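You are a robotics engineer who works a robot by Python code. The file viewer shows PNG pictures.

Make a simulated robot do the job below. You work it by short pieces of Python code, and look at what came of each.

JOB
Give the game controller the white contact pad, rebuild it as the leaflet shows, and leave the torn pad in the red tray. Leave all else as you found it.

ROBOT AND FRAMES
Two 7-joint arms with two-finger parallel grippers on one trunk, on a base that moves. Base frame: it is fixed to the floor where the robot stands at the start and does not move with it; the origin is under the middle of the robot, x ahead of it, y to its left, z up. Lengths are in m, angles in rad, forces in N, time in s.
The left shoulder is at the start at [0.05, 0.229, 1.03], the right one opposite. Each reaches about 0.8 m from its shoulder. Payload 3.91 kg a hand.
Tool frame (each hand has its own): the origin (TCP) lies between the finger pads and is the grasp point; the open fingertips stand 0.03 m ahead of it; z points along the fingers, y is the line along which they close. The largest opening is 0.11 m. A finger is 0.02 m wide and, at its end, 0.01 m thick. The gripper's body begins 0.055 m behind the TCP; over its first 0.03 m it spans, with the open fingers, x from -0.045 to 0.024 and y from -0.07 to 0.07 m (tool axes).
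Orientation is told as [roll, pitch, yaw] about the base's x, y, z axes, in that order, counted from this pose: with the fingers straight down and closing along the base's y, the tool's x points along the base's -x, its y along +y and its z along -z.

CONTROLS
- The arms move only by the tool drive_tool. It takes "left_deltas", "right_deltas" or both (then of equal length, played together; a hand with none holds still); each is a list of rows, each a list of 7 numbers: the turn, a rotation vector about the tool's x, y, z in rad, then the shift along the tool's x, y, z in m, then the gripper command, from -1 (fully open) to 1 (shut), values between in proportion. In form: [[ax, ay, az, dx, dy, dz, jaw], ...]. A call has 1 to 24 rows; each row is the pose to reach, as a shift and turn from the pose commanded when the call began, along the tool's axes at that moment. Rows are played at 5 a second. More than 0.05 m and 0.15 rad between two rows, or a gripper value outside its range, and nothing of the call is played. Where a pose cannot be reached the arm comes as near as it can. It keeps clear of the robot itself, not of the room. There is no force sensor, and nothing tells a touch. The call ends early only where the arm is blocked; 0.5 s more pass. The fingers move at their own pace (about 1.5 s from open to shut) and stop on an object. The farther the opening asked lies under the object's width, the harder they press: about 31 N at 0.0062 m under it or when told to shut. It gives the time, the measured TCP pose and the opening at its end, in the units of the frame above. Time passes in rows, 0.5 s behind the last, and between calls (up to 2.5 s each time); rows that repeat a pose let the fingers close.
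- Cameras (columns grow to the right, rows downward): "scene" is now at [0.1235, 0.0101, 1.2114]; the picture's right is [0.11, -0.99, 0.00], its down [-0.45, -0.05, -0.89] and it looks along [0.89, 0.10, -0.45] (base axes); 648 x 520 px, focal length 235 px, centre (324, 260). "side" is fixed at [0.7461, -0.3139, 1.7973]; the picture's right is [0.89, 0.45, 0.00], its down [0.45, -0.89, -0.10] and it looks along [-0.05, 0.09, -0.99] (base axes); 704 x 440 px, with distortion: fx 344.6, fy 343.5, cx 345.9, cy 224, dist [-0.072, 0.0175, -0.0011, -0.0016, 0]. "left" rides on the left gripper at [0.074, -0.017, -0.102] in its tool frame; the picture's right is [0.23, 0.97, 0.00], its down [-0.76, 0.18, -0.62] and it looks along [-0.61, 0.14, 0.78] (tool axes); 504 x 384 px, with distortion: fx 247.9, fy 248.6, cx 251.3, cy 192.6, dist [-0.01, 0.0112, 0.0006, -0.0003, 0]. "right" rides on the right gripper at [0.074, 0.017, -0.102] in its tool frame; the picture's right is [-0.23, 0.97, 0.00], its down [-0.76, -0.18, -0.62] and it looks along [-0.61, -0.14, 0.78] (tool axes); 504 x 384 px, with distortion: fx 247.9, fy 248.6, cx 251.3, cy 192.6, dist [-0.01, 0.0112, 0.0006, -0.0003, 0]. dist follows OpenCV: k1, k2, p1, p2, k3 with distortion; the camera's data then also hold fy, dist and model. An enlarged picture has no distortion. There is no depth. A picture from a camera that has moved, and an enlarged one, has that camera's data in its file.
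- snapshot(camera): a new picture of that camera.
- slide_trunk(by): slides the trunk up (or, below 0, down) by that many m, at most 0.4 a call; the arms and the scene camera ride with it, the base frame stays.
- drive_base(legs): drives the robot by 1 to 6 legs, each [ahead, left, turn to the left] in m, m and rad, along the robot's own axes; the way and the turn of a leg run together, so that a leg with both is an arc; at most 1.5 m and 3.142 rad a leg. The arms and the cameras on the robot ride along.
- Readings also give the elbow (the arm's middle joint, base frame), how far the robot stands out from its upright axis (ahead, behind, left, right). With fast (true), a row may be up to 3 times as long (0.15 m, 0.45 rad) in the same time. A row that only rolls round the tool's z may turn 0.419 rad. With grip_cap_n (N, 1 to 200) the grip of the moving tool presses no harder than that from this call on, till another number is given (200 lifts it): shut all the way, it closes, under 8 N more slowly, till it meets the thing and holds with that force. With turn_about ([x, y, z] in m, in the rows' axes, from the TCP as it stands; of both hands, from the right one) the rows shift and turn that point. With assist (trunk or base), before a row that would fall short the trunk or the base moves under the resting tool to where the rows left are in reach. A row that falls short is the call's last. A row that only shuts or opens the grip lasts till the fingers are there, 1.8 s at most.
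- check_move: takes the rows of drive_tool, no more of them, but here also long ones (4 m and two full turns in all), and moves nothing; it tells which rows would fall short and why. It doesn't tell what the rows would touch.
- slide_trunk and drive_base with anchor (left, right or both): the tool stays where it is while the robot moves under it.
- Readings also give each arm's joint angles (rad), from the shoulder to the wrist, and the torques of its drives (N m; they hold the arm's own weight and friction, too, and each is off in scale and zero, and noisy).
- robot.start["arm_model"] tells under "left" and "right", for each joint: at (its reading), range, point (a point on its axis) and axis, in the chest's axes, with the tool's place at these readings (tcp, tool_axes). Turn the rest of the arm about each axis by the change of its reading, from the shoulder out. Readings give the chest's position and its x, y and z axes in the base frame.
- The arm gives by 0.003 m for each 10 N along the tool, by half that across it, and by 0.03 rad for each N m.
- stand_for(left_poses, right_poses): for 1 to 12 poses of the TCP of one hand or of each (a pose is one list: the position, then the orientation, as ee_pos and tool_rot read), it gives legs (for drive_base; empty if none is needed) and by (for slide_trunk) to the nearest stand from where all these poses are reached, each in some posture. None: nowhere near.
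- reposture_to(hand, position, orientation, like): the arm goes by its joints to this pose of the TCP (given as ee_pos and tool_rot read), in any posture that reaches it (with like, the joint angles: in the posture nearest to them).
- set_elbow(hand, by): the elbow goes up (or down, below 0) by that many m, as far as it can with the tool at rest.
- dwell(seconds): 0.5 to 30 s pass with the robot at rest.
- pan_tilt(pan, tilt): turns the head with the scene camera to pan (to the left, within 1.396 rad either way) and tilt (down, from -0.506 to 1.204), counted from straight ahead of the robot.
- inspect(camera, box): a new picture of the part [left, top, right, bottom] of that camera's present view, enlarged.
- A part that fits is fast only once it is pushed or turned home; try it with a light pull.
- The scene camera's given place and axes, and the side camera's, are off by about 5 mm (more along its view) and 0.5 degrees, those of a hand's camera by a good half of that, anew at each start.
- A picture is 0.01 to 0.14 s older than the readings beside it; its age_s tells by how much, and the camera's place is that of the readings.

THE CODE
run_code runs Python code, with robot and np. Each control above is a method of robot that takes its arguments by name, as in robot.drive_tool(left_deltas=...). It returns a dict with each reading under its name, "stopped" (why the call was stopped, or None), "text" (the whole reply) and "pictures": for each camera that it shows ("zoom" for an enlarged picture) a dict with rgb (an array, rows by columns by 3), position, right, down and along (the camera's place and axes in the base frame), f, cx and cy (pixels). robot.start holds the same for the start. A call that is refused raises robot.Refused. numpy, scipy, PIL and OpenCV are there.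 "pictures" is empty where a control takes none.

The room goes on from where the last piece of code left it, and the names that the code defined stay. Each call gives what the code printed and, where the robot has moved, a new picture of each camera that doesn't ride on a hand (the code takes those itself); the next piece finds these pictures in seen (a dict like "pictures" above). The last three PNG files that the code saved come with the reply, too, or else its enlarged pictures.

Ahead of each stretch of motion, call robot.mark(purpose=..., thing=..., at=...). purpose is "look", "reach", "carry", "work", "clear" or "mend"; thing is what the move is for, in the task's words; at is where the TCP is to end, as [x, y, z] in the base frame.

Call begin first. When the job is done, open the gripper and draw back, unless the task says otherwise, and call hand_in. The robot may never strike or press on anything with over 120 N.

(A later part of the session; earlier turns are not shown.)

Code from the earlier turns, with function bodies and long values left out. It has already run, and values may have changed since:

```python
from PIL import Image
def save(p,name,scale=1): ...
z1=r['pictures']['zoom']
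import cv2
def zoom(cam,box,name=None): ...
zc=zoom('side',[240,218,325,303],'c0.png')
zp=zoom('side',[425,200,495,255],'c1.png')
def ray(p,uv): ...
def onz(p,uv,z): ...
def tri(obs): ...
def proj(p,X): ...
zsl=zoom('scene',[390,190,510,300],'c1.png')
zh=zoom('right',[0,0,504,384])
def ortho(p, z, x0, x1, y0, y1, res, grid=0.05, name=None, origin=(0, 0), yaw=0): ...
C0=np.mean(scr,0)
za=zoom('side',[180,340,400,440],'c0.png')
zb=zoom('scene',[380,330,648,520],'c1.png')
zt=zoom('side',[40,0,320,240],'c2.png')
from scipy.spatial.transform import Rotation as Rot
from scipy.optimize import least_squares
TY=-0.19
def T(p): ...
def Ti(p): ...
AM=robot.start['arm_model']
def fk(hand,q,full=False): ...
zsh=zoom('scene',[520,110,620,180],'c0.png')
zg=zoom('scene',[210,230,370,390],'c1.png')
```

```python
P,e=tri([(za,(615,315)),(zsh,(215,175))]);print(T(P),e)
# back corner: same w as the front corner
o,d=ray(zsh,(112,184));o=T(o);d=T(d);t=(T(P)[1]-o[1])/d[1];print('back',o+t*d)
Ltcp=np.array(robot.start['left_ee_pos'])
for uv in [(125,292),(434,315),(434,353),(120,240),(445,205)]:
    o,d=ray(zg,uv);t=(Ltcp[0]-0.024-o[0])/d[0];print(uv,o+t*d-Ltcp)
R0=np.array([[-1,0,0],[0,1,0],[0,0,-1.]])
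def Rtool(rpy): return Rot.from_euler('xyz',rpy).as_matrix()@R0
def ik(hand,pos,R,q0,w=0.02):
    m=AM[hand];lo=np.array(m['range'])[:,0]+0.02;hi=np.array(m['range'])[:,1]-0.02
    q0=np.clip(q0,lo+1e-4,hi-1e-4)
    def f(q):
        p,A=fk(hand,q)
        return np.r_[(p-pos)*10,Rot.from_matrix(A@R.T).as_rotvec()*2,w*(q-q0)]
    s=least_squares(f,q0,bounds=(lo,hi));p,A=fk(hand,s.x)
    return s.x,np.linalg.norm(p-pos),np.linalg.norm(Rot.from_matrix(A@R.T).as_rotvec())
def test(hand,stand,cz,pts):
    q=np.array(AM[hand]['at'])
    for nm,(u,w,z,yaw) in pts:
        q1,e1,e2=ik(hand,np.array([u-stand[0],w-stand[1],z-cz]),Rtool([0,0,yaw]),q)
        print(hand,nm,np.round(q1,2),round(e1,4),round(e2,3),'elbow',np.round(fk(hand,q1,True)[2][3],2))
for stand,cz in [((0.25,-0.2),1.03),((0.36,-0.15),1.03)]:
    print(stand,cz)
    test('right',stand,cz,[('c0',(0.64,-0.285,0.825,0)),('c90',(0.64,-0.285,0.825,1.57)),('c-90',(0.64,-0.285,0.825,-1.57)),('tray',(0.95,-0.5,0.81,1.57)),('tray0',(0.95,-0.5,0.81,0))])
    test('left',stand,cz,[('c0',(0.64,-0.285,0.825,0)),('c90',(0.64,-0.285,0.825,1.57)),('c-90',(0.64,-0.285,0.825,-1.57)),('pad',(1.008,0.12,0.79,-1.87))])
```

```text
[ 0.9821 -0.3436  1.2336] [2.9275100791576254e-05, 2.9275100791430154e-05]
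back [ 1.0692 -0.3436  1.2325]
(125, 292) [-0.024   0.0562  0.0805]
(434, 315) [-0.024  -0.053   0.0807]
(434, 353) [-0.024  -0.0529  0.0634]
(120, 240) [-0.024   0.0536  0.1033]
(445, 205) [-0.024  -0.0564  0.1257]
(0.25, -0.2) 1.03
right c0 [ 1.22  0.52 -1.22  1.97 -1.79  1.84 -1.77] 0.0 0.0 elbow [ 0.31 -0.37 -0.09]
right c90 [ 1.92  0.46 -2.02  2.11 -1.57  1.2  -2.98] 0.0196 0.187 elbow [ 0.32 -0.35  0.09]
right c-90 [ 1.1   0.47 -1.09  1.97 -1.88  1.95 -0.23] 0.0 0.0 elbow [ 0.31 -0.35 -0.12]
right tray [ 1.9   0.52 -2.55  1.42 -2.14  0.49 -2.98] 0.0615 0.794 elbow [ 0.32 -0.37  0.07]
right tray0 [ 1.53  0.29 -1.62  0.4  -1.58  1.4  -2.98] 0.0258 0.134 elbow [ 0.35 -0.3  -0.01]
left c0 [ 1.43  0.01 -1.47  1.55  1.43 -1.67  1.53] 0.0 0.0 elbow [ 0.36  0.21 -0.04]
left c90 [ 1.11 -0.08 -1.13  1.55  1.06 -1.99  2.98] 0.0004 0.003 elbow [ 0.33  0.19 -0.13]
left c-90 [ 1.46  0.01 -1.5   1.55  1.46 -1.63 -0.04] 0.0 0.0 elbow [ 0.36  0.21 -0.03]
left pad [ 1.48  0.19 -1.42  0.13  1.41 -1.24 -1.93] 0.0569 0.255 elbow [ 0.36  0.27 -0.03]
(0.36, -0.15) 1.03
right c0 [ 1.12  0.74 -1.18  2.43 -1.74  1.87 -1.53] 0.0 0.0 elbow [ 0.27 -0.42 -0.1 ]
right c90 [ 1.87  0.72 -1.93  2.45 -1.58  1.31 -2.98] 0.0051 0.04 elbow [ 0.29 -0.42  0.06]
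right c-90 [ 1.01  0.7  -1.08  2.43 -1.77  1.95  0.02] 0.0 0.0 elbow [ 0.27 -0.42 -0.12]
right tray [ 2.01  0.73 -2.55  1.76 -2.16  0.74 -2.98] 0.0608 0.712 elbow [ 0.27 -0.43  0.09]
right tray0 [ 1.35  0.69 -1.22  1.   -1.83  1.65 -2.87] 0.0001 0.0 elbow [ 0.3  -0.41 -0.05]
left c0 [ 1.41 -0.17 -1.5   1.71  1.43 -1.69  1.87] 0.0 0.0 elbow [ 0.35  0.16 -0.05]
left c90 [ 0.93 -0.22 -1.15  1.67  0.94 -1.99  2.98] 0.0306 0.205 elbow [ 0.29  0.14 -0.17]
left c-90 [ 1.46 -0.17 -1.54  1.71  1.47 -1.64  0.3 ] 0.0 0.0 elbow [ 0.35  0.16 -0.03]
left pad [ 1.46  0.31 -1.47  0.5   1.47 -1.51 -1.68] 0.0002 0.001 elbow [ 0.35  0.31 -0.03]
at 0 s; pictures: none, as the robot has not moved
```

```python
for uv in [(413,90),(405,120),(385,135),(340,148)]:
    o,d=ray(zt,uv)
    print(uv,[np.round(o+d*(y-o[1])/d[1],3) for y in (0,-0.05,-0.1)])
def leg_to(cur,goal):
    dth=goal[2]-cur[2];dw=np.array(goal[:2])-np.array(cur[:2]);a=cur[2]+dth/2
    k=1 if abs(dth)<1e-6 else (dth/2)/np.sin(dth/2)
    return [float(k*(np.cos(a)*dw[0]+np.sin(a)*dw[1])),float(k*(-np.sin(a)*dw[0]+np.cos(a)*dw[1])),float(dth)]
g=Ti([0.26,-0.15,0]);leg=leg_to(robot.start['robot x, y, heading'],[g[0],g[1],TY]);print(leg)
robot.mark(purpose='reach',thing='game controller',at=[0.566,-0.437,0.93])
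r=robot.drive_base(legs=[leg]);print(r['text'])
r=robot.pan_tilt(pan=-0.35,tilt=0.85);print(r['text']);last=r
```

```text
(413, 90) [array([0.219, 0.   , 1.042]), array([ 0.303, -0.05 ,  1.162]), array([ 0.387, -0.1  ,  1.282])]
(405, 120) [array([0.15 , 0.   , 0.923]), array([ 0.245, -0.05 ,  1.063]), array([ 0.34 , -0.1  ,  1.202])]
(385, 135) [array([0.056, 0.   , 0.811]), array([ 0.166, -0.05 ,  0.969]), array([ 0.276, -0.1  ,  1.126])]
(340, 148) [array([-0.166, -0.   ,  0.595]), array([-0.021, -0.05 ,  0.786]), array([ 0.124, -0.1  ,  0.978])]
[0.24513836232486183, -0.1760430600035155, -0.19]
time: 2.3
left_ee_pos: [0.5716, -0.1805, 0.9475]
left_tool_rot: [0.0, 0.0, -0.19]
left_opening: 0.1102
left_joint angles: [1.566, 0.52, -1.185, 2.079, 1.761, -1.906, 1.592]
left_joint torques: [12.19, 0.6, 5.2, 0.24, 0.08, 0.1, 0.1]
left_elbow: [0.6108, 0.0992, 1.035]
right_ee_pos: [0.5595, -0.4396, 0.9298]
right_tool_rot: [0.0, -0.001, -0.192]
right_opening: 0.1102
right_joint angles: [1.358, 0.75, -1.007, 2.072, -1.508, 2.011, -1.85]
right_joint torques: [9.8, 0.08, 4.63, 0.62, -0.15, -0.06, -0.1]
right_elbow: [0.4215, -0.6745, 0.9896]
trunk travel left (down, up): [-0.25, 0.253]
robot x, y, heading: [0.2216, -0.1991, -0.193]
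stands out: [0.424, 0.295, 0.433, 0.498]
chest position: [0.221, -0.1993, 1.0298]
chest axes: [[0.9817, -0.1903, 0.0003], [0.1903, 0.9817, -0.0002], [-0.0002, 0.0002, 1.0]]
head pan, tilt: [0.106, 0.468]
time: 3.6
left_ee_pos: [0.5738, -0.1796, 0.9488]
left_tool_rot: [0.0, 0.0, -0.19]
left_opening: 0.1102
left_joint angles: [1.566, 0.52, -1.185, 2.079, 1.761, -1.906, 1.592]
left_joint torques: [12.06, -0.24, 5.34, -0.05, 0.2, -0.01, 0.12]
left_elbow: [0.6152, 0.1008, 1.0351]
right_ee_pos: [0.56, -0.4401, 0.9297]
right_tool_rot: [0.0, -0.001, -0.192]
right_opening: 0.1102
right_joint angles: [1.358, 0.75, -1.007, 2.073, -1.508, 2.011, -1.85]
right_joint torques: [9.41, 0.71, 4.54, 0.61, -0.09, -0.11, -0.18]
right_elbow: [0.4209, -0.6752, 0.9893]
trunk travel left (down, up): [-0.25, 0.253]
robot x, y, heading: [0.222, -0.1995, -0.193]
stands out: [0.424, 0.295, 0.433, 0.498]
chest position: [0.2207, -0.1983, 1.0299]
chest axes: [[0.9817, -0.1904, 0.0], [0.1904, 0.9817, 0.0], [0.0, 0.0, 1.0]]
head pan, tilt: [-0.349, 0.85]
at 4 s; pictures: scene, side
```

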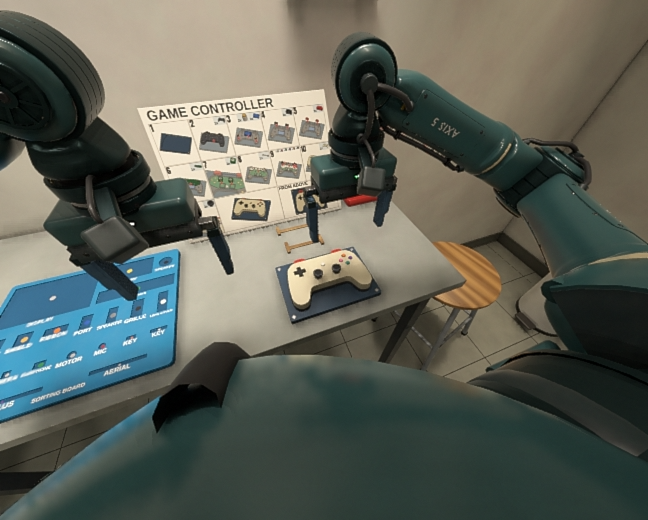

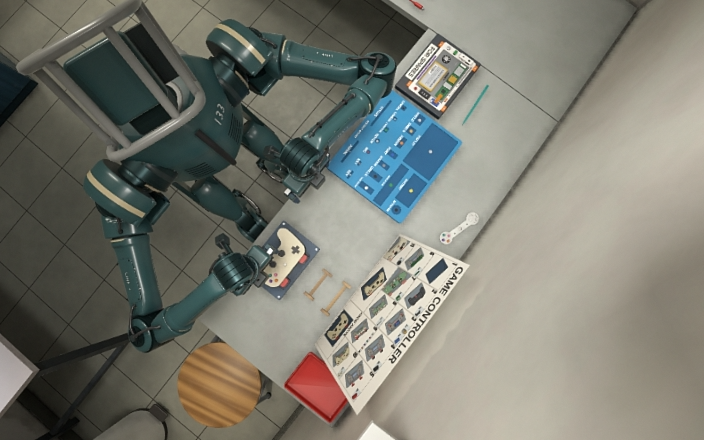

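```python
r=robot.snapshot(camera='right');h0=r['pictures']['right'];save(h0,'c0.png',2)
print(r.keys()); print({k:v for k,v in h0.items() if k!='rgb'})
s1=zoom('scene',[272,235,388,328]);save(s1,'c1.png',1.8)
s1r=zoom('scene',[255,195,363,281]);save(s1r,'c2.png',1.5)
```

```text
dict_keys(['stopped', 'text', 'taken', 'pictures'])
{'position': array([ 0.492 , -0.4106,  1.0311]), 'right': array([ 0.4083,  0.9128, -0.0001]), 'down': array([ 0.7129, -0.3189,  0.6246]), 'along': array([ 0.5702, -0.2551, -0.781 ]), 'f': 247.9, 'cx': 251.3, 'cy': 192.6, 'fy': 248.6, 'dist': array([-0.01  ,  0.0112,  0.0006, -0.0003,  0.    ]), 'model': 'radial', 'age_s': 0.032}
at 4 s; pictures: c0.png, c1.png, c2.png
```

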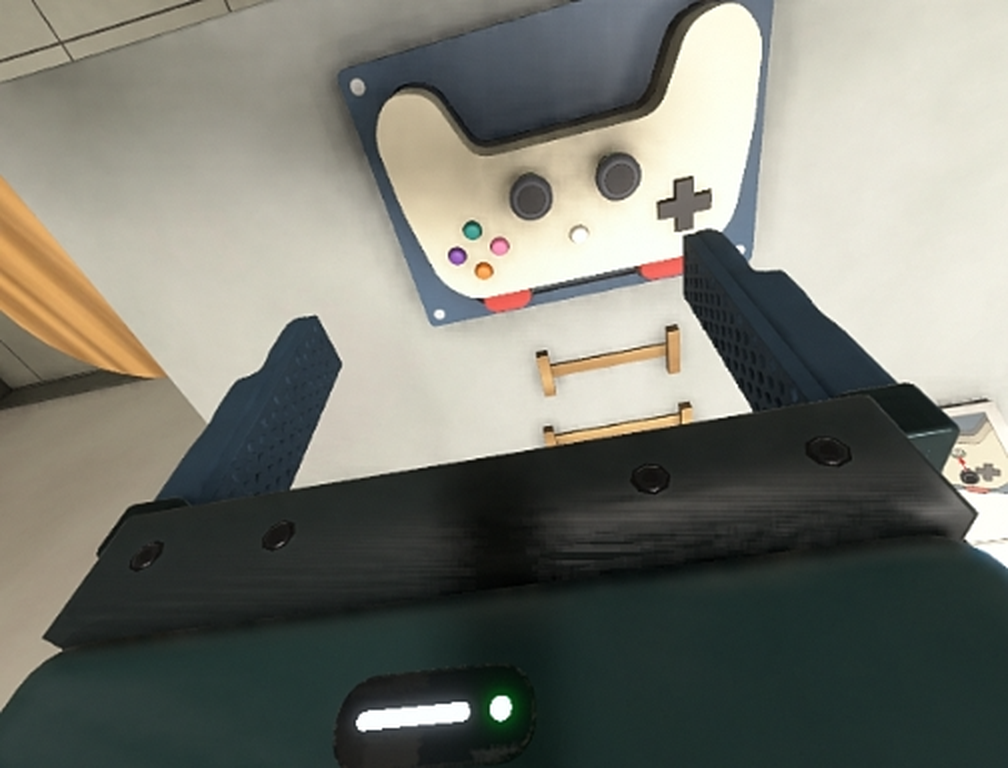

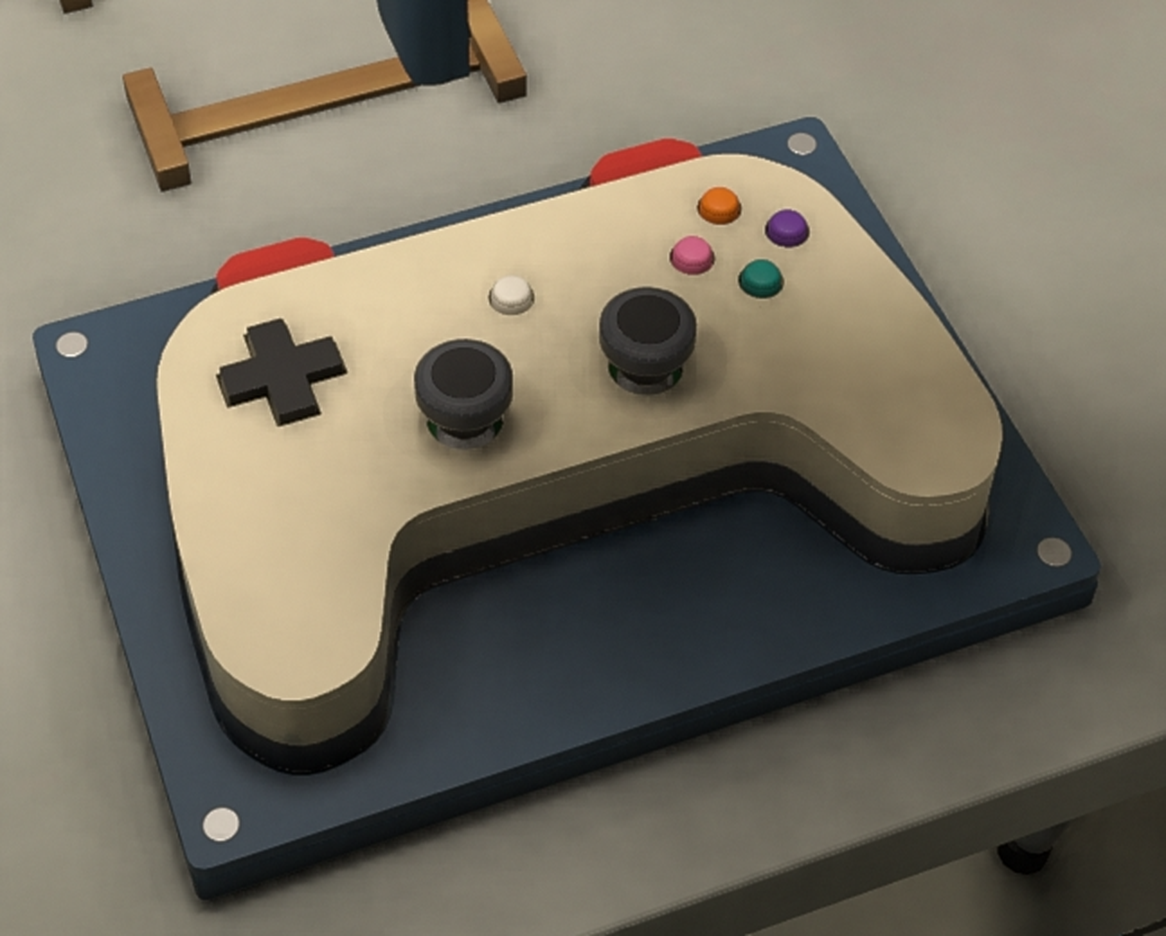

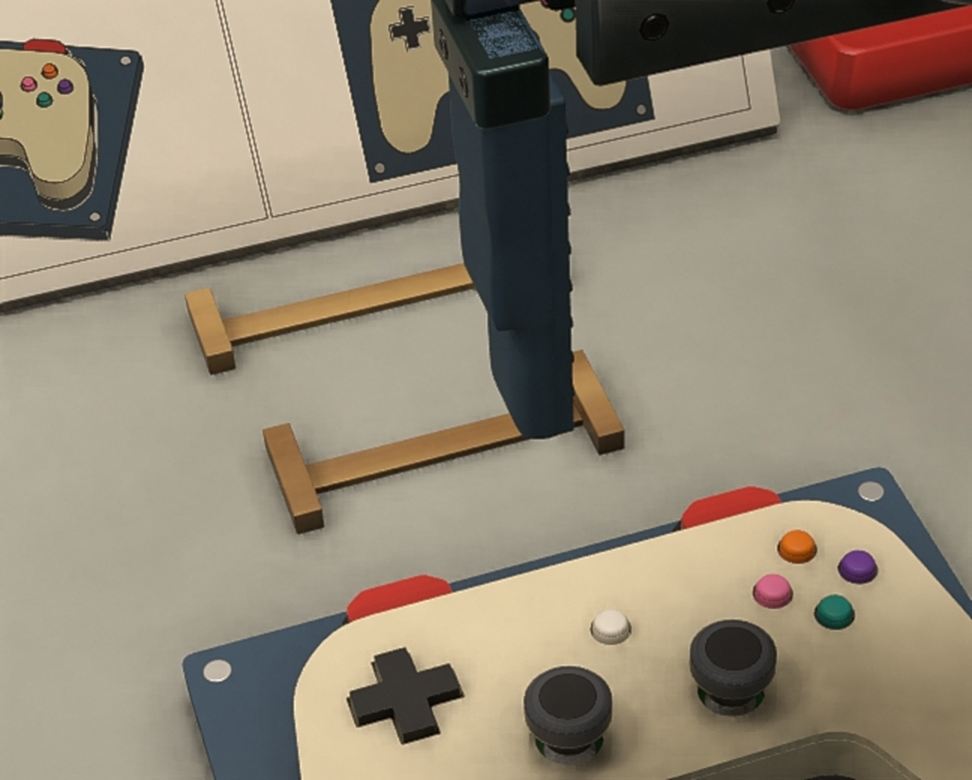

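```python
f1=zoom('right',[100,145,210,229]);save(f1,'c0.png',2)
f2=zoom('right',[320,100,430,184]);save(f2,'c1.png',2)
f3=zoom('right',[215,55,365,169]);save(f3,'c2.png',2)
print(f1['f'],f1['rgb'].shape)
```

```text
1131.2 (383, 504, 3)
at 4 s; pictures: c0.png, c1.png, c2.png
```

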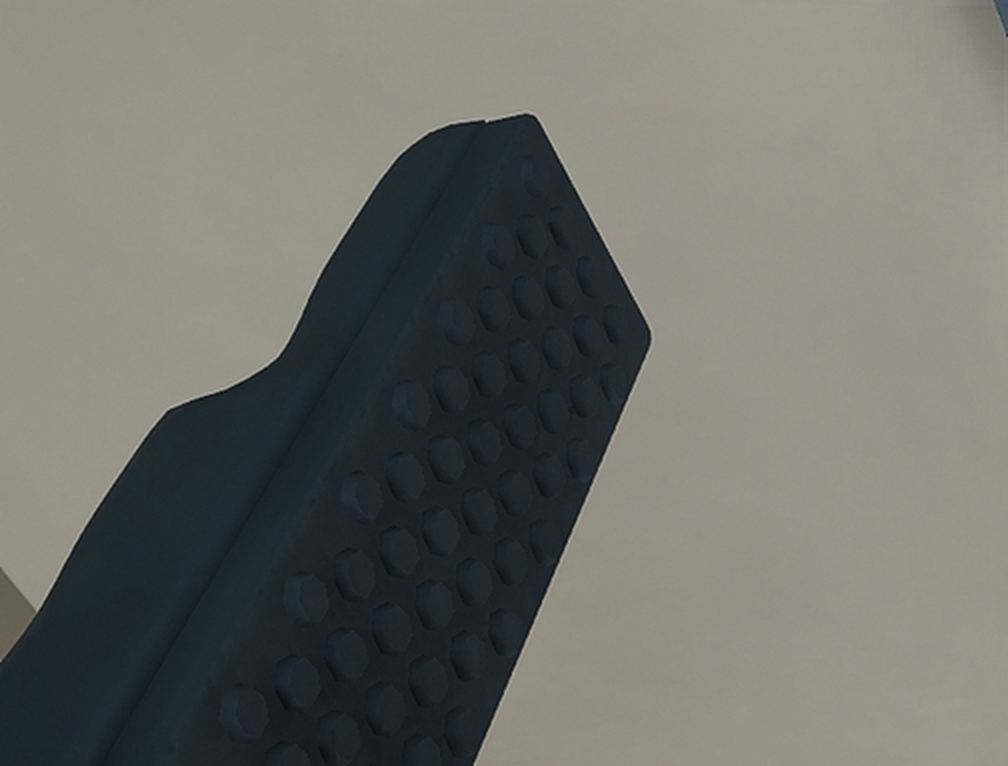

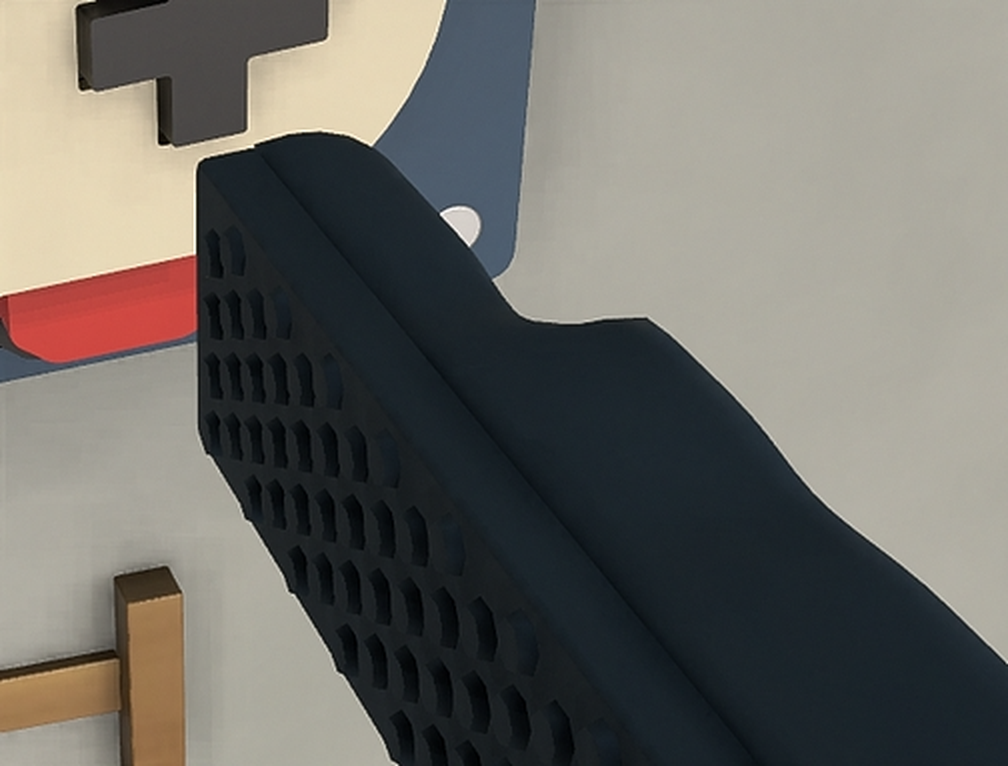

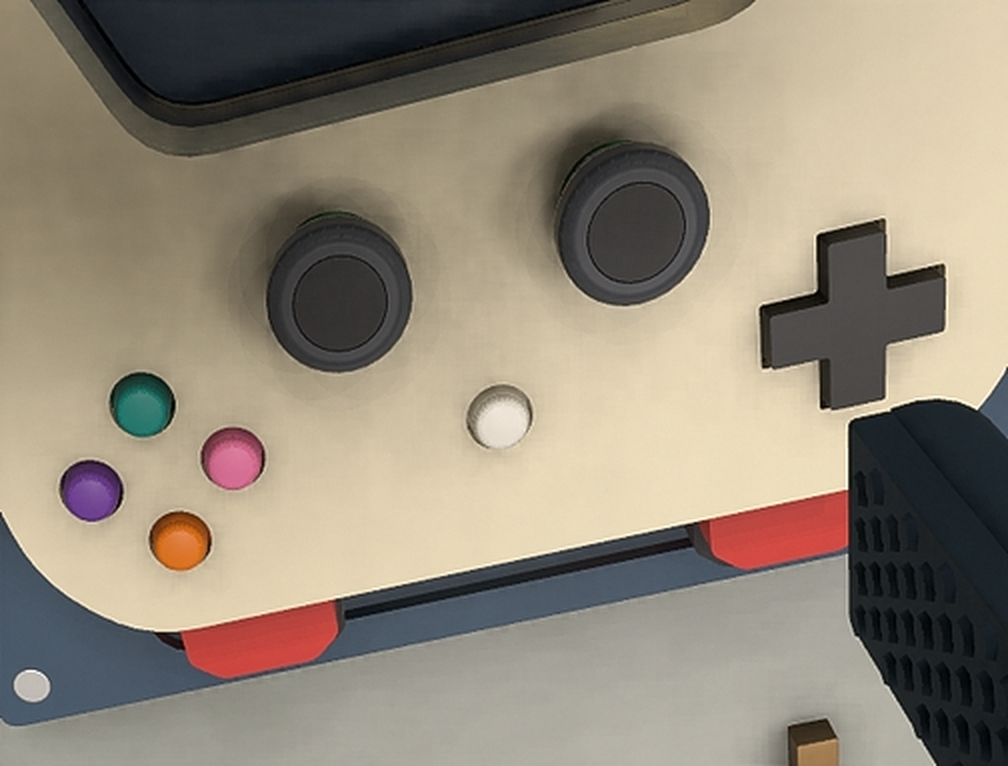

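```python
from scipy.ndimage import map_coordinates, gaussian_filter
def pose_of(r,hand): return np.array(r[hand+'_ee_pos'],float),Rtool(r[hand+'_tool_rot'])
def camR(p):
    M=np.array([p['right'],p['down'],p['along']],float).T
    U,_,V=np.linalg.svd(M);return U@V
# nominal mount
tp,tR=pose_of(last,'right');print(tR.T@(h0['position']-tp));print(tR.T@camR(h0))
tp0,tR0=pose_of(robot.start,'right');print(tR0.T@(zh['position']-tp0));print(tR0.T@camR(zh))
MN={'right':((tR.T@(h0['position']-tp)+tR0.T@(zh['position']-tp0))/2,Rot.from_matrix([tR.T@camR(h0),tR0.T@camR(zh)]).mean().as_matrix())}
def nrm(p,uv,s=1):
    u=(uv[0]+0.5)/s-0.5;v=(uv[1]+0.5)/s-0.5
    return np.array([(u-p['cx'])/p['f'],(v-p['cy'])/p['f']])
def recam(p,pos,R):
    q=dict(p);q['position']=np.array(pos);q['right'],q['down'],q['along']=R[:,0],R[:,1],R[:,2];return q
pt=recam(f1,*MN['right']);pt2=recam(f2,*MN['right'])
def ony(p,uv,y,s=1):
    o,d=ray(p,((uv[0]+.5)/s-.5,(uv[1]+.5)/s-.5));return o+d*(y-o[1])/d[1]
for uv in [(534,111),(654,338),(474,765)]: print(ony(pt,uv,-0.0551,2))
for uv in [(197,160),(199,440),(400,765)]: print(ony(pt2,uv,0.0551,2))
def projN(p,X):
    X=np.asarray(X,float)-p['position'];cx=X@p['right'];cy=X@p['down'];cz=X@p['along']
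    a=cx/cz;b=cy/cz
    if p.get('dist') is not None:
        k1,k2,p1,p2,k3=p['dist'];r2=a*a+b*b;k=1+k1*r2+k2*r2*r2
        a,b=a*k+2*p1*a*b+p2*(r2+2*a*a),b*k+p1*(r2+2*b*b)+2*p2*a*b
    return np.stack([p['cx']+p['f']*a,p['cy']+p.get('fy',p['f'])*b],-1)
def sample(p,X,sig=0.6):
    uv=projN(p,X);im=p['rgb'].astype(float)
    return np.stack([map_coordinates(gaussian_filter(im[...,k],sig),[uv[...,1],uv[...,0]],order=1,mode='nearest') for k in range(3)],-1)
def fitcirc(p,c,r,band=0.3,ang=(0,360),it=3,fixr=False,mode='abs'):
    # circle of radius r in the level plane through c; returns centre, radius, rms, share of inliers
    c=np.array(c,float);th=np.radians(np.linspace(ang[0],ang[1],90,endpoint=False))
    for k in range(it):
        rr=r*np.linspace(1-band,1+band,61)
        X=c+np.stack([np.cos(th)[:,None]*rr,np.sin(th)[:,None]*rr,np.zeros((len(th),len(rr)))],-1)
        S=sample(p,X);G=np.gradient(S,axis=1)
        g=np.linalg.norm(G,axis=-1) if mode=='abs' else (G.sum(-1)*(1 if mode=='up' else -1))
        i=np.clip(g.argmax(1),1,len(rr)-2);j=np.arange(len(th))
        a,b,cc=g[j,i-1],g[j,i],g[j,i+1];off=np.clip(0.5*(a-cc)/np.minimum(a-2*b+cc,-1e-9),-1,1)
        re=rr[i]+off*(rr[1]-rr[0]);E=c[:2]+np.stack([np.cos(th),np.sin(th)],-1)*re[:,None]
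        s=least_squares(lambda v:np.linalg.norm(E-v[:2],axis=1)-(r if fixr else v[2]),np.r_[c[:2],r],loss='cauchy',f_scale=0.0001,x_scale=1e-3)
        c[:2]=s.x[:2]
        if not fixr:r=s.x[2]
        band=max(band*0.6,0.1)
    res=np.abs(s.fun);return c,r,float(np.median(res)),float((res<0.0002).mean())
def d2(p,uv,s): return ((uv[0]+.5)/s-.5,(uv[1]+.5)/s-.5)
for nm,p,pts,s in [('side',zc,[(360.5,29.5),(528,161),(333.5,408.5),(165,272.5)],1),('scene',s1,[(221,824),(72,344),(801,144),(1054,551)],1.8),('hand',f3,[(32,686)],2)]:
    for uv in pts: print(nm,fitcirc(p,onz(p,d2(p,uv,s),0.772),0.0032))
```

```text
[ 0.0723  0.016  -0.1015]
[[-0.2266 -0.7613 -0.6076]
 [ 0.974  -0.177  -0.1416]
 [ 0.0003 -0.6238  0.7816]]
[ 0.0737  0.0147 -0.1021]
[[-0.2283 -0.7623 -0.6056]
 [ 0.9736 -0.1795 -0.1411]
 [-0.0011 -0.6219  0.7831]]
[ 0.0127 -0.0551  0.0256]
[-0.0057 -0.0551  0.0254]
[-0.0059 -0.0551 -0.0147]
[0.0047 0.0551 0.0428]
[-0.0165  0.0551  0.0428]
[-0.0155  0.0551  0.0024]
side (array([ 0.5305, -0.3009,  0.772 ]), np.float64(0.0032794511113514164), 0.00011486114471230633, 0.7222222222222222)
side (array([ 0.653, -0.325,  0.772]), np.float64(0.003336885308463453), 9.588106519222176e-05, 0.8444444444444444)
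side (array([ 0.6191, -0.5   ,  0.772 ]), np.float64(0.003287530500091167), 0.0001100980418963257, 0.8111111111111111)
side (array([ 0.4965, -0.4762,  0.772 ]), np.float64(0.003243289969018855), 0.0001118317453422011, 0.8444444444444444)
scene (array([ 0.5306, -0.3061,  0.772 ]), np.float64(0.0033097109119760654), 6.445268568296917e-05, 0.9333333333333333)
scene (array([ 0.6525, -0.3293,  0.772 ]), np.float64(0.003377910316938776), 9.521898911383814e-05, 0.7888888888888889)
scene (array([ 0.6196, -0.5035,  0.772 ]), np.float64(0.003385148027018865), 0.00011174761380777234, 0.8)
scene (array([ 0.4977, -0.4803,  0.772 ]), np.float64(0.0034437893483141168), 8.334798091509535e-05, 0.8888888888888888)
hand (array([ 0.6158, -0.5077,  0.772 ]), np.float64(0.0032465679267560006), 8.3871337055923e-05, 0.9555555555555556)
at 4 s; pictures: none, as the robot has not moved
```

```python
MN['right']=(np.array([0.074,0.017,-0.102]),MN['right'][1])
Mir=np.diag([1,-1,1.]);MN['left']=(np.array([0.074,-0.017,-0.102]),Mir@MN['right'][1]@np.diag([-1,1,1.]))
VIEWS={}   # name -> dict(hand or None, pos, R, sp, sr)
OBS=[]     # (view, point, xy normalised, sigma)
FING=[]    # (hand, kind, sx, sy, opening, xy, sigma)
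PTS={}
MOUNT={h:MN[h] for h in MN}
def addview(name,hand=None,r=None,p=None,sp=0.0007,sr=0.002,pose=None):
    if hand:
        pos,R=pose if pose is not None else pose_of(r,hand);VIEWS[name]=dict(hand=hand,pos=pos,R=R,sp=sp,sr=sr,d=np.zeros(6))
    else: VIEWS[name]=dict(hand=None,pos=np.array(p['position']),R=camR(p),sp=0.006,sr=0.009,d=np.zeros(6))
def viewtool(v,d=None):
    V=VIEWS[v];d=V['d'] if d is None else d
    return V['pos']+d[:3],Rot.from_rotvec(d[3:]).as_matrix()@V['R']
def viewcam(v,d=None,mount=None):
    pos,R=viewtool(v,d);h=VIEWS[v]['hand']
    if h:
        mp,mR=(mount or MOUNT)[h];return pos+R@mp,R@mR
    return pos,R
def P_(p,v): return recam(p,*viewcam(v))
def addobs(v,name,p,X,sig=0.3):
    # X: a 3D point lying on the seen ray, under p's camera data
    c=camR(p).T@(np.array(X)-p['position'])
    OBS[:]=[o for o in OBS if not(o[0]==v and o[1]==name)]
    OBS.append((v,name,c[:2]/c[2],sig/p['f']))
    PTS.setdefault(name,np.array(X,float))
MD={h:np.zeros(6) for h in MN};FG=np.array([0.01,0.03,0.0])
def mk(h,d): return MN[h][0]+d[:3],Rot.from_rotvec(d[3:]).as_matrix()@MN[h][1]
PRI={}
def bundle(verbose=True):
    global FG
    vs=[v for v in VIEWS if any(o[0]==v for o in OBS)];ps=[n for n in PTS if any(o[1]==n for o in OBS)]
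    x0=np.r_[MD['right'],MD['left'],FG,np.concatenate([VIEWS[v]['d'] for v in vs]),np.concatenate([PTS[n] for n in ps])]
    P0={n:PTS[n].copy() for n in ps}
    def f(x,split=False):
        m={'right':mk('right',x[:6]),'left':mk('left',x[6:12])};fg=x[12:15]
        res=[x[:3]/0.003,x[3:6]/0.005,x[6:9]/0.003,x[9:12]/0.005,(fg-[0.01,0.03,0])/[0.0005,0.0005,0.0004]]
        cams={}
        for i,v in enumerate(vs):
            d=x[15+6*i:21+6*i];cams[v]=viewcam(v,d,m);res+= [d[:3]/VIEWS[v]['sp'],d[3:]/VIEWS[v]['sr']]
        Q=dict(zip(ps,x[15+6*len(vs):].reshape(-1,3)))
        for n in ps: res.append((Q[n]-P0[n])/0.05)
        ro=[]
        for v,n,xy,s in OBS:
            c=cams[v][1].T@(Q[n]-cams[v][0]);ro.append((c[:2]/c[2]-xy)/s)
        rf=[]
        for h,kind,sx,sy,op,xy,s in FING:
            mp,mR=m[h];y=sy*(op/2+fg[2])
            if kind=='c':
                c=mR.T@(np.array([sx*fg[0],y,fg[1]])-mp);rf.append((c[:2]/c[2]-xy)/s)
            else:
                d=mR@np.r_[xy,1];X=mp+d*(y-mp[1])/d[1];rf.append(np.array([(X[0]-sx*fg[0])/0.0003,0]))
        if split: return ro,rf
        return np.concatenate(res+ro+rf)
    s=least_squares(f,x0,x_scale=1e-3,loss='soft_l1',f_scale=2.5);x=s.x
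    MD['right']=x[:6];MD['left']=x[6:12];FG=x[12:15]
    for h in MN: MOUNT[h]=mk(h,MD[h])
    for i,v in enumerate(vs): VIEWS[v]['d']=x[15+6*i:21+6*i]
    for n,q in zip(ps,x[15+6*len(vs):].reshape(-1,3)): PTS[n]=q
    ro,rf=f(x,True)
    if verbose:
        print('mount R',MD['right']*1000,'L',MD['left']*1000,'FG',FG*1000)
        for v in vs: print(v,np.round(VIEWS[v]['d']*1000,2))
        print('bad',[(o[0],o[1],np.round(e,1)) for o,e in zip(OBS,ro) if np.abs(e).max()>2.5]);print('fing',np.round(np.array(rf).ravel(),1))
addview('side',p=zc);addview('scene1',p=s1);addview('r0','right',last)
for uv,sx in [((534,111),1),((654,338),-1)]: FING.append(('right','c',sx,-1,0.1102,nrm(f1,uv,2),1.5/f1['f']))
for uv,sx in [((197,160),1),((199,440),-1)]: FING.append(('right','c',sx,1,0.1102,nrm(f2,uv,2),1.5/f1['f']))
FING.append(('right','e',-1,-1,0.1102,nrm(f1,(474,765),2),0))
f4=zoom('right',[150,15,234,79]);f5=zoom('right',[200,110,284,174]);f6=zoom('right',[245,60,329,124])
def circ(v,name,p,uv,s,z,r,sig=0.3,**k):
    q=P_(p,v);c=onz(q,d2(q,uv,s),z) if uv is not None else PTS[name]
    c,rr,med,inl=fitcirc(q,c,r,**k);addobs(v,name,q,c,sig);print(v,name,np.round(c,4),round(rr*1000,2),round(med*1000,2),round(inl,2))
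SN=['sNL','sFL','sFR','sNR']
for n,uv in zip(SN,[(360.5,29.5),(528,161),(333.5,408.5),(165,272.5)]): circ('side',n,zc,uv,1,0.772,0.0033)
for n,uv in zip(SN,[(221,824),(72,344),(801,144),(1054,551)]): circ('scene1',n,s1,uv,1.8,0.772,0.0033)
circ('r0','sFR',f3,(32,686),2,0.772,0.0033)
circ('r0','sNR',f4,projN(f4,onz(h0,(178.5,43.5),0.772)),1,0.772,0.0033)
for n,u1,u2,u3 in [('capL',(349,182),(463,374),(636,232)),('capR',(304,239),(647,321),(341,302))]:
    circ('side',n,zc,u1,1,0.812,0.0063,band=0.15,sig=0.5);circ('scene1',n,s1,u2,1.8,0.812,0.0063,band=0.15,sig=0.5);circ('r0',n,f3,u3,2,0.812,0.0063,band=0.15,sig=0.5)
bundle()
for n in PTS: print(n,T(PTS[n]))
```

```text
side sNL [ 0.5305 -0.3009  0.772 ] 3.28 0.11 0.72
side sFL [ 0.653  -0.3249  0.772 ] 3.34 0.1 0.84
side sFR [ 0.6191 -0.4999  0.772 ] 3.29 0.11 0.81
side sNR [ 0.4965 -0.4762  0.772 ] 3.25 0.12 0.84
scene1 sNL [ 0.5305 -0.3061  0.772 ] 3.31 0.06 0.94
scene1 sFL [ 0.6524 -0.3293  0.772 ] 3.38 0.09 0.77
scene1 sFR [ 0.6196 -0.5035  0.772 ] 3.39 0.11 0.8
scene1 sNR [ 0.4977 -0.4803  0.772 ] 3.44 0.09 0.9
r0 sFR [ 0.6141 -0.5063  0.772 ] 3.25 0.08 0.94
r0 sNR [ 0.495  -0.4832  0.772 ] 3.22 0.03 1.0
side capL [ 0.5727 -0.38    0.812 ] 6.59 0.09 0.72
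scene1 capL [ 0.5731 -0.3844  0.812 ] 6.41 0.05 0.98
r0 capL [ 0.5685 -0.3896  0.812 ] 6.27 0.03 1.0
side capR [ 0.5651 -0.419   0.812 ] 6.61 0.12 0.8
scene1 capR [ 0.5658 -0.4231  0.812 ] 6.41 0.07 0.9
r0 capR [ 0.5613 -0.4272  0.812 ] 6.27 0.03 1.0
mount R [-1.4853  1.2407 -1.2415 -1.6027  1.1492 -0.3757] L [-0.  0.  0.  0.  0.  0.] FG [ 9.747  30.0092  0.0274]
side [-0.54 -1.61 -0.1  -4.76 -2.48  2.25]
scene1 [-3.03  0.09 -2.77 -0.53  0.22 -2.9 ]
r0 [ 0.05  0.03  0.05  0.18  0.32 -0.  ]
bad []
fing [-0.3 -0.1  0.4  0.1  0.   0.1 -0.  -0.1 -0.1  0. ]
sNL [ 0.5793 -0.2021  0.7626]
sFL [ 0.7051 -0.2022  0.7629]
sFR [ 0.7053 -0.3822  0.763 ]
sNR [ 0.5793 -0.3822  0.7629]
capL [ 0.6362 -0.272   0.8038]
capR [ 0.6362 -0.312   0.8039]
at 4 s; pictures: 039_zoom.png, 040_zoom.png, 041_zoom.png
```

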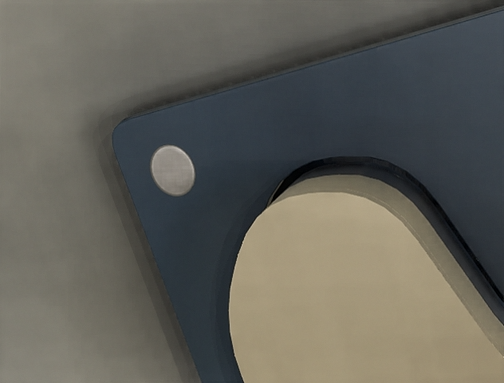

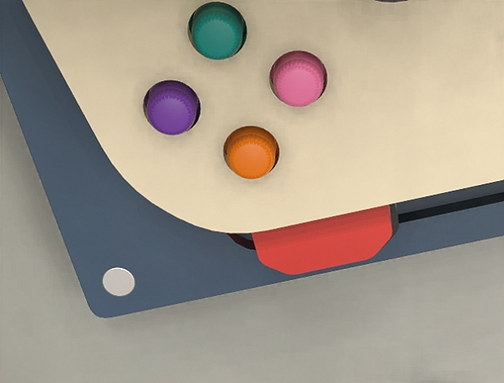

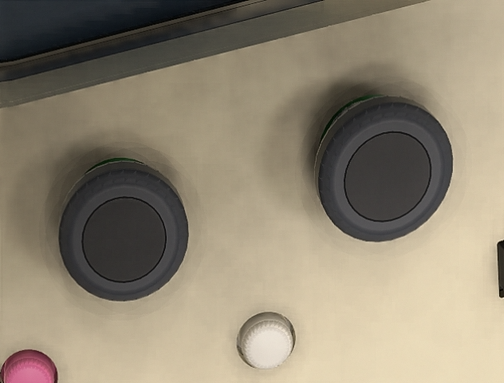

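```python
def setK():
    global KO,KY
    S=np.array([PTS[n] for n in SN]);KO=S.mean(0)
    d=(S[0]-S[3]+S[1]-S[2])/2;KY=np.arctan2(d[1],d[0])-np.pi/2
setK();print(KO,KY)
def K(p):
    c,s=np.cos(KY),np.sin(KY);p=np.asarray(p,float)-KO;return np.stack([c*p[...,0]+s*p[...,1],-s*p[...,0]+c*p[...,1],p[...,2]],-1)
def Ki(p):
    c,s=np.cos(KY),np.sin(KY);p=np.asarray(p,float);return KO+np.stack([c*p[...,0]-s*p[...,1],s*p[...,0]+c*p[...,1],p[...,2]],-1)
def plane(p,o,e1,e2,r1,r2,res,grid,name=None,frame=None):
    # picture of the plane o+s*e1+t*e2 (K frame): s to the right over r1, t upward over r2
    frame=frame or Ki
    s=np.arange(r1[0],r1[1],res*np.sign(r1[1]-r1[0]));t=np.arange(r2[1],r2[0],-res)
    S,Tt=np.meshgrid(s,t);X=frame(np.array(o)+S[...,None]*np.array(e1)+Tt[...,None]*np.array(e2))
    uv=projN(p,X).astype(np.float32);im=np.ascontiguousarray(cv2.remap(p['rgb'],uv[...,0],uv[...,1],cv2.INTER_CUBIC))
    if grid:
        ov=im.copy()
        for x in np.arange(np.ceil(min(r1)/grid)*grid,max(r1),grid):
            u=int(round(abs(x-r1[0])/res));cv2.line(ov,(u,0),(u,im.shape[0]),(255,255,0),1)
            for I in (im,ov):cv2.putText(I,f'{x*1000:.0f}',(u+2,12),0,0.4,(255,0,0),1)
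        for y in np.arange(np.ceil(r2[0]/grid)*grid,r2[1],grid):
            v=int(round((r2[1]-y)/res));cv2.line(ov,(0,v),(im.shape[1],v),(255,255,0),1)
            for I in (im,ov):cv2.putText(I,f'{y*1000:.0f}',(2,v-2),0,0.4,(255,0,0),1)
        im=cv2.addWeighted(im,0.7,ov,0.3,0)
    if name:Image.fromarray(im).save(name)
    return im
def top(p,z,a,b,res,grid=0.01,name=None,frame=None): return plane(p,[0,0,z],[0,1,0],[1,0,0],(b[1],b[0]),a,res,grid,name,frame)
Z=0.026
A=top(P_(zc,'side'),Z,(-0.065,0.065),(-0.09,0.09),0.0002,0.01);B=top(P_(s1,'scene1'),Z,(-0.065,0.065),(-0.09,0.09),0.0002,0.01)
Image.fromarray(cv2.addWeighted(A,.5,B,.5,0)).save('c0.png')
s2=zoom('scene',[280,240,388,326])
plane(P_(s2,'scene1'),[-0.0275,0,0],[0,1,0],[0,0,1],(0.05,-0.05),(-0.015,0.045),0.0001,0.005,'c1.png')
plane(P_(s2,'scene1'),[-0.006,0,0],[0,1,0],[0,0,1],(0.05,-0.05),(0.0,0.06),0.0001,0.005,'c2.png');
```

```text
[ 0.5755 -0.4082  0.7628] -0.1894375309438272
at 4 s; pictures: c0.png, c1.png, c2.png
```

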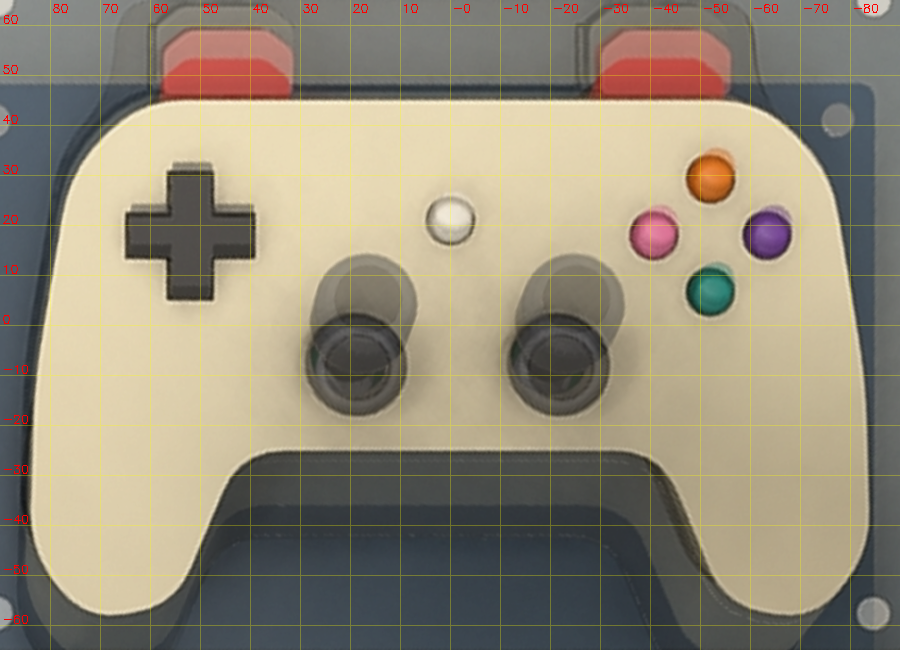

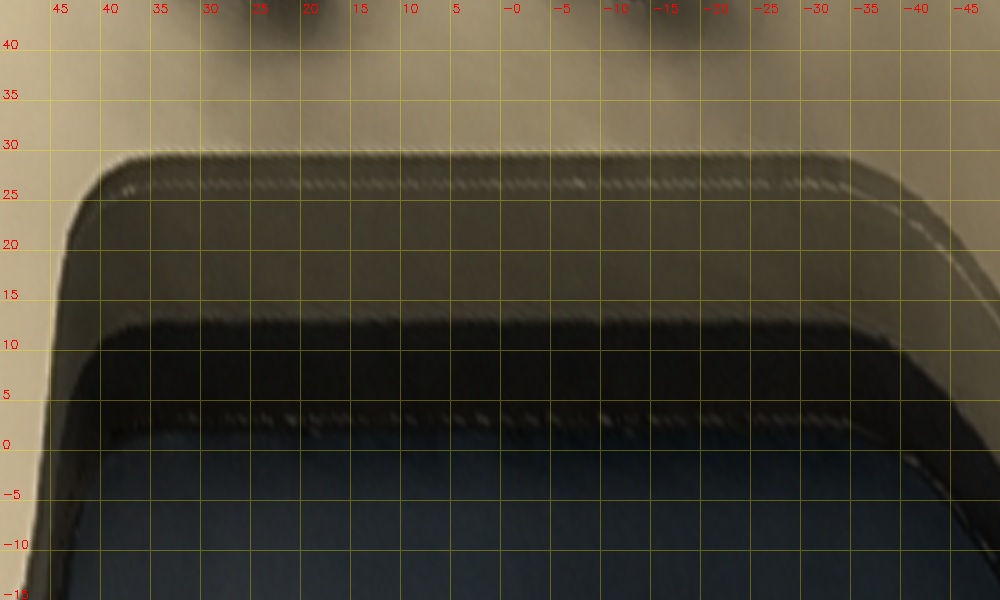

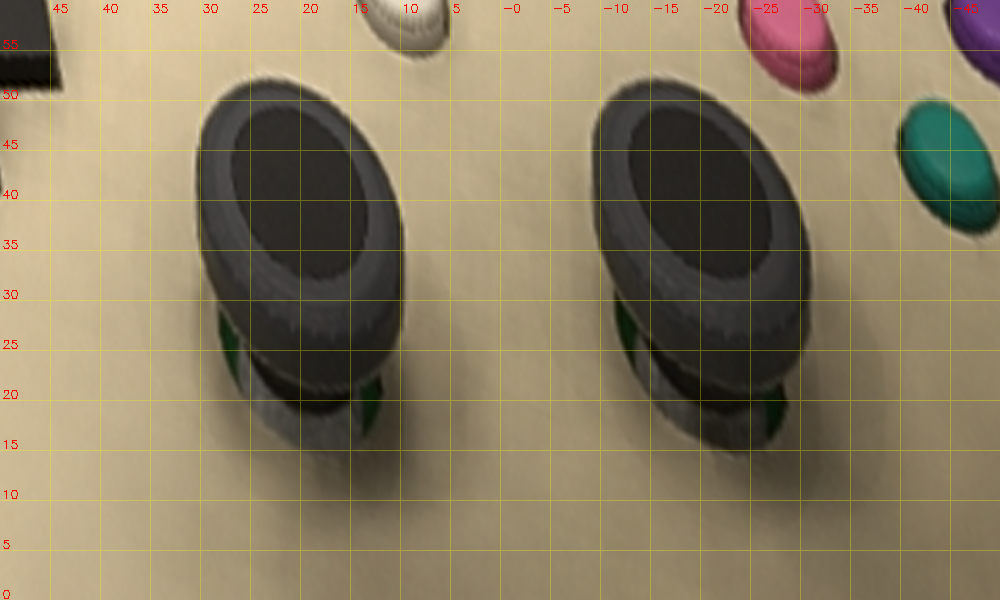

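```python
from scipy.spatial.transform import Slerp
def jaw(op): return float(np.clip(1-2*op/0.11,-1,1))
CMD={'right':dict(p=np.array([0.5598,-0.4399,0.9297]),R=Rtool([0,0,-0.1917]),op=0.11),
     'left':dict(p=np.array([0.5728,-0.1800,0.9483]),R=Rtool([0,0,-0.1905]),op=0.11)}
def RK(yaw,roll=0,pitch=0): return Rot.from_euler('z',KY).as_matrix()@Rot.from_euler('xy',[roll,pitch]).as_matrix()@Rot.from_euler('z',yaw).as_matrix()@R0
def W(p,R=None,op=None,v=0.2,blend=0.03): return dict(p=np.array(p,float),R=R,op=op,v=v,blend=blend)
def plan(hand,wps,acc=0.5):
    c=CMD[hand];P=[c['p']];Rs=[c['R']];O=[c['op']]
    for w in wps:
        P.append(w['p']);Rs.append(Rs[-1] if w['R'] is None else w['R']);O.append(O[-1] if w['op'] is None else w['op'])
    n=len(wps);L=[np.linalg.norm(P[i+1]-P[i]) for i in range(n)]
    sl=Slerp(np.arange(n+1),Rot.from_matrix(Rs));ts=np.linspace(0,n,200*n+1);X=[]
    lin=lambda t:(lambda i:P[i]+(t-i)*(P[i+1]-P[i]))(min(int(t),n-1))
    X=np.array([lin(t) for t in ts])
    for i in range(1,n):
        b=min(wps[i-1]['blend'],0.49*L[i-1],0.49*L[i])
        if b<1e-4: continue
        t0=i-b/L[i-1];t1=i+b/L[i];A=lin(t0);B=lin(t1)
        for k,t in enumerate(ts):
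            if t0<t<t1:
                s=0.5*(t-t0)/(i-t0) if t<i else 0.5+0.5*(t-i)/(t1-i)
                X[k]=(1-s)**2*A+2*s*(1-s)*P[i]+s*s*B
    RR=sl(ts);dl=np.linalg.norm(np.diff(X,axis=0),axis=1);da=(RR[:-1].inv()*RR[1:]).magnitude()
    OO=np.interp(ts,np.arange(n+1),O)
    ds=np.maximum.reduce([dl,da*0.2/0.68,np.abs(np.diff(OO))*0.2/0.09,np.full_like(dl,1e-7)])
    vm=np.array([wps[min(int(t),n-1)]['v'] for t in ts[:-1]+1e-9]);vm=np.minimum(0.2,vm*ds/np.maximum(dl,1e-9))
    v=np.r_[0.01,np.minimum(vm[:-1],vm[1:]),0.008]
    for k in range(len(ds)): v[k+1]=min(v[k+1],np.sqrt(v[k]**2+2*acc*ds[k]))
    for k in range(len(ds)-1,-1,-1): v[k]=min(v[k],np.sqrt(v[k+1]**2+2*acc*ds[k]))
    tt=np.r_[0,np.cumsum(ds/((v[:-1]+v[1:])/2))];N=max(1,int(np.ceil(tt[-1]/0.2)))
    q=np.interp(np.arange(1,N+1)*tt[-1]/N,tt,ts)
    return [(np.array([np.interp(t,ts,X[:,k]) for k in range(3)]),sl(min(t,n)).as_matrix(),float(np.interp(t,ts,OO))) for t in q]
def torows(hand,poses):
    c=CMD[hand]
    return [[*map(float,Rot.from_matrix(c['R'].T@R).as_rotvec()),*map(float,c['R'].T@(p-c['p'])),jaw(op)] for p,R,op in poses]
LOG=[]
def report(r,hands):
    for h in hands:
        p,R=pose_of(r,h);e=K(p)-K(CMD[h]['p']);er=Rot.from_matrix(R@CMD[h]['R'].T).as_rotvec()
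        LOG.append((h,r['time'],e,er))
        print(h,'t',r['time'],'K',np.round(K(p)*1000,1),'meas-cmd',np.round(e*1000,1),np.round(er*1000,0),'open',r[h+'_opening'],'q',r[h+'_joint angles'],'tq',r[h+'_joint torques'],'stopped',r['stopped'])
def play(right=None,left=None,**kw):
    global last
    ps={h:list(p) for h,p in (('right',right),('left',left)) if p}
    N=max(len(p) for p in ps.values())
    for p in ps.values(): p+= [p[-1]]*(N-len(p))
    k=int(np.ceil(N/24));m=int(np.ceil(N/k))
    for i in range(0,N,m):
        r=robot.drive_tool(**{h+'_deltas':torows(h,p[i:i+m]) for h,p in ps.items()},**kw);last=r
        for h,p in ps.items():
            a=p[i:i+m][-1];CMD[h]=dict(p=a[0],R=a[1],op=a[2])
        if r['stopped'] or 'short' in r['text']:
            print('STOP',r['text']);raise RuntimeError('stopped')
    report(r,ps);return r
def check(hand,poses):
    poses=poses[::int(np.ceil(len(poses)/23))]+[poses[-1]]
    print(robot.check_move(**{hand+'_deltas':torows(hand,poses)})['text'])
def grip(hand,op,**kw):
    c=CMD[hand];return play(**{hand:[(c['p'],c['R'],op)]},**kw)
def mark(purpose,thing,p): robot.mark(purpose=purpose,thing=thing,at=[round(float(x),4) for x in p])
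ps=plan('right',[W(Ki([-0.006,-0.020,0.082]),RK(0),0.030)]);print(len(ps));check('right',ps)
mark('reach','right stick cap',Ki([-0.006,-0.020,0.061]))
play(right=ps);print(last['text'])
```

```text
7
every row is in reach
right t 5.5 K [ -5.5 -20.6  80.7] meas-cmd [ 0.5 -0.6 -1.3] [2. 2. 0.] open 0.0298 q [1.34, 0.794, -1.302, 2.096, -1.658, 1.738, -1.871] tq [9.34, 1.01, 5.15, 1.44, -0.07, -0.11, -0.14] stopped None
time: 5.5
left_ee_pos: [0.5738, -0.1796, 0.9488]
left_tool_rot: [0.0, 0.0, -0.19]
left_opening: 0.1102
left_joint angles: [1.56, 0.522, -1.189, 2.084, 1.754, -1.902, 1.59]
left_joint torques: [12.08, -0.28, 5.01, -0.45, 0.14, -0.02, 0.06]
left_elbow: [0.6131, 0.0963, 1.0392]
right_ee_pos: [0.5662, -0.4274, 0.8435]
right_tool_rot: [0.002, 0.002, -0.189]
right_opening: 0.0298
right_joint angles: [1.34, 0.794, -1.302, 2.096, -1.658, 1.738, -1.871]
right_joint torques: [9.34, 1.01, 5.15, 1.44, -0.07, -0.11, -0.14]
right_elbow: [0.411, -0.6802, 0.9886]
right joints allow a turn about the tool's z of: [4.887, -1.047]
trunk travel left (down, up): [-0.25, 0.253]
robot x, y, heading: [0.222, -0.1995, -0.193]
stands out: [0.427, 0.295, 0.434, 0.502]
chest position: [0.2204, -0.1983, 1.0334]
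chest axes: [[0.9817, -0.1905, 0.0], [0.1905, 0.9817, 0.0], [0.0, 0.0, 1.0]]
head pan, tilt: [-0.349, 0.85]
at 6 s; pictures: scene, side
```

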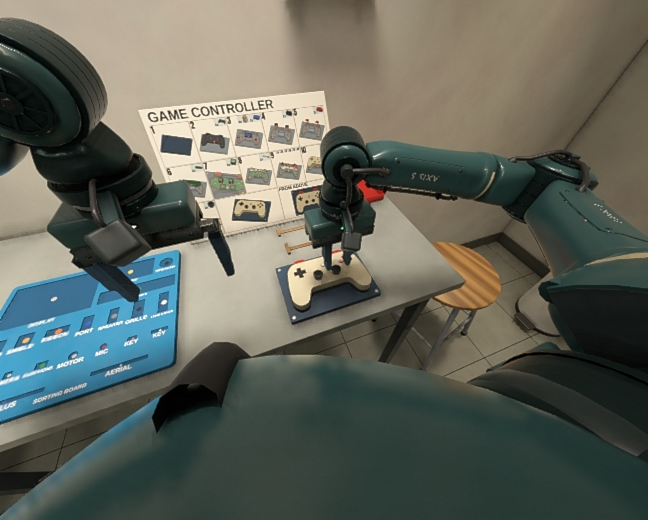

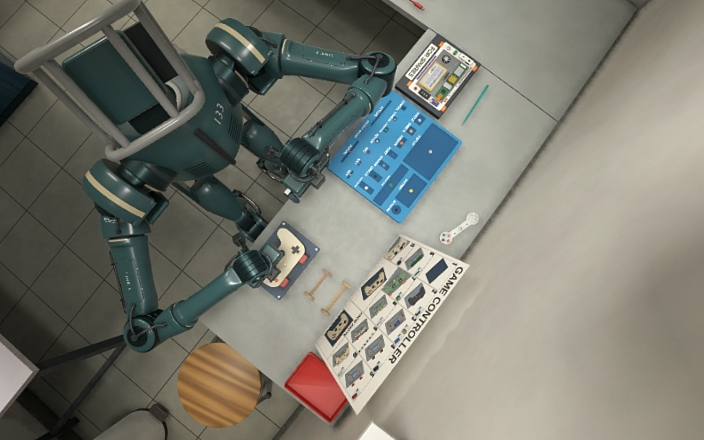

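```python
def snap(h):
    return robot.snapshot(camera=h)['pictures'][h]
def zoomat(cam,v,X,size=84,full=None):
    full=full or snap(cam);uv=projN(P_(full,v),X);H,Wd=full['rgb'].shape[:2]
    w=size;h=size*H/Wd
    l=int(np.clip(uv[0]-w/2,0,Wd-w));t=int(np.clip(uv[1]-h/2,0,H-h-1))
    return zoom(cam,[l,t,l+int(w),t+int(round(h))])
addview('r1','right',last);h1=snap('right');save(h1,'c0.png',2)
g1=zoom('right',[185,110,317,210]);save(g1,'c1.png',2)
for n in SN+['capL','capR']: print(n,projN(P_(h1,'r1'),PTS[n]))
```

```text
sNL [415.4956 -18.6453]
sFL [389.8772 166.1144]
sFR [196.0362 202.1653]
sNR [128.272   62.2813]
capL [312.8999 130.8411]
capR [249.7656 144.2859]
at 6 s; pictures: c0.png, c1.png
```

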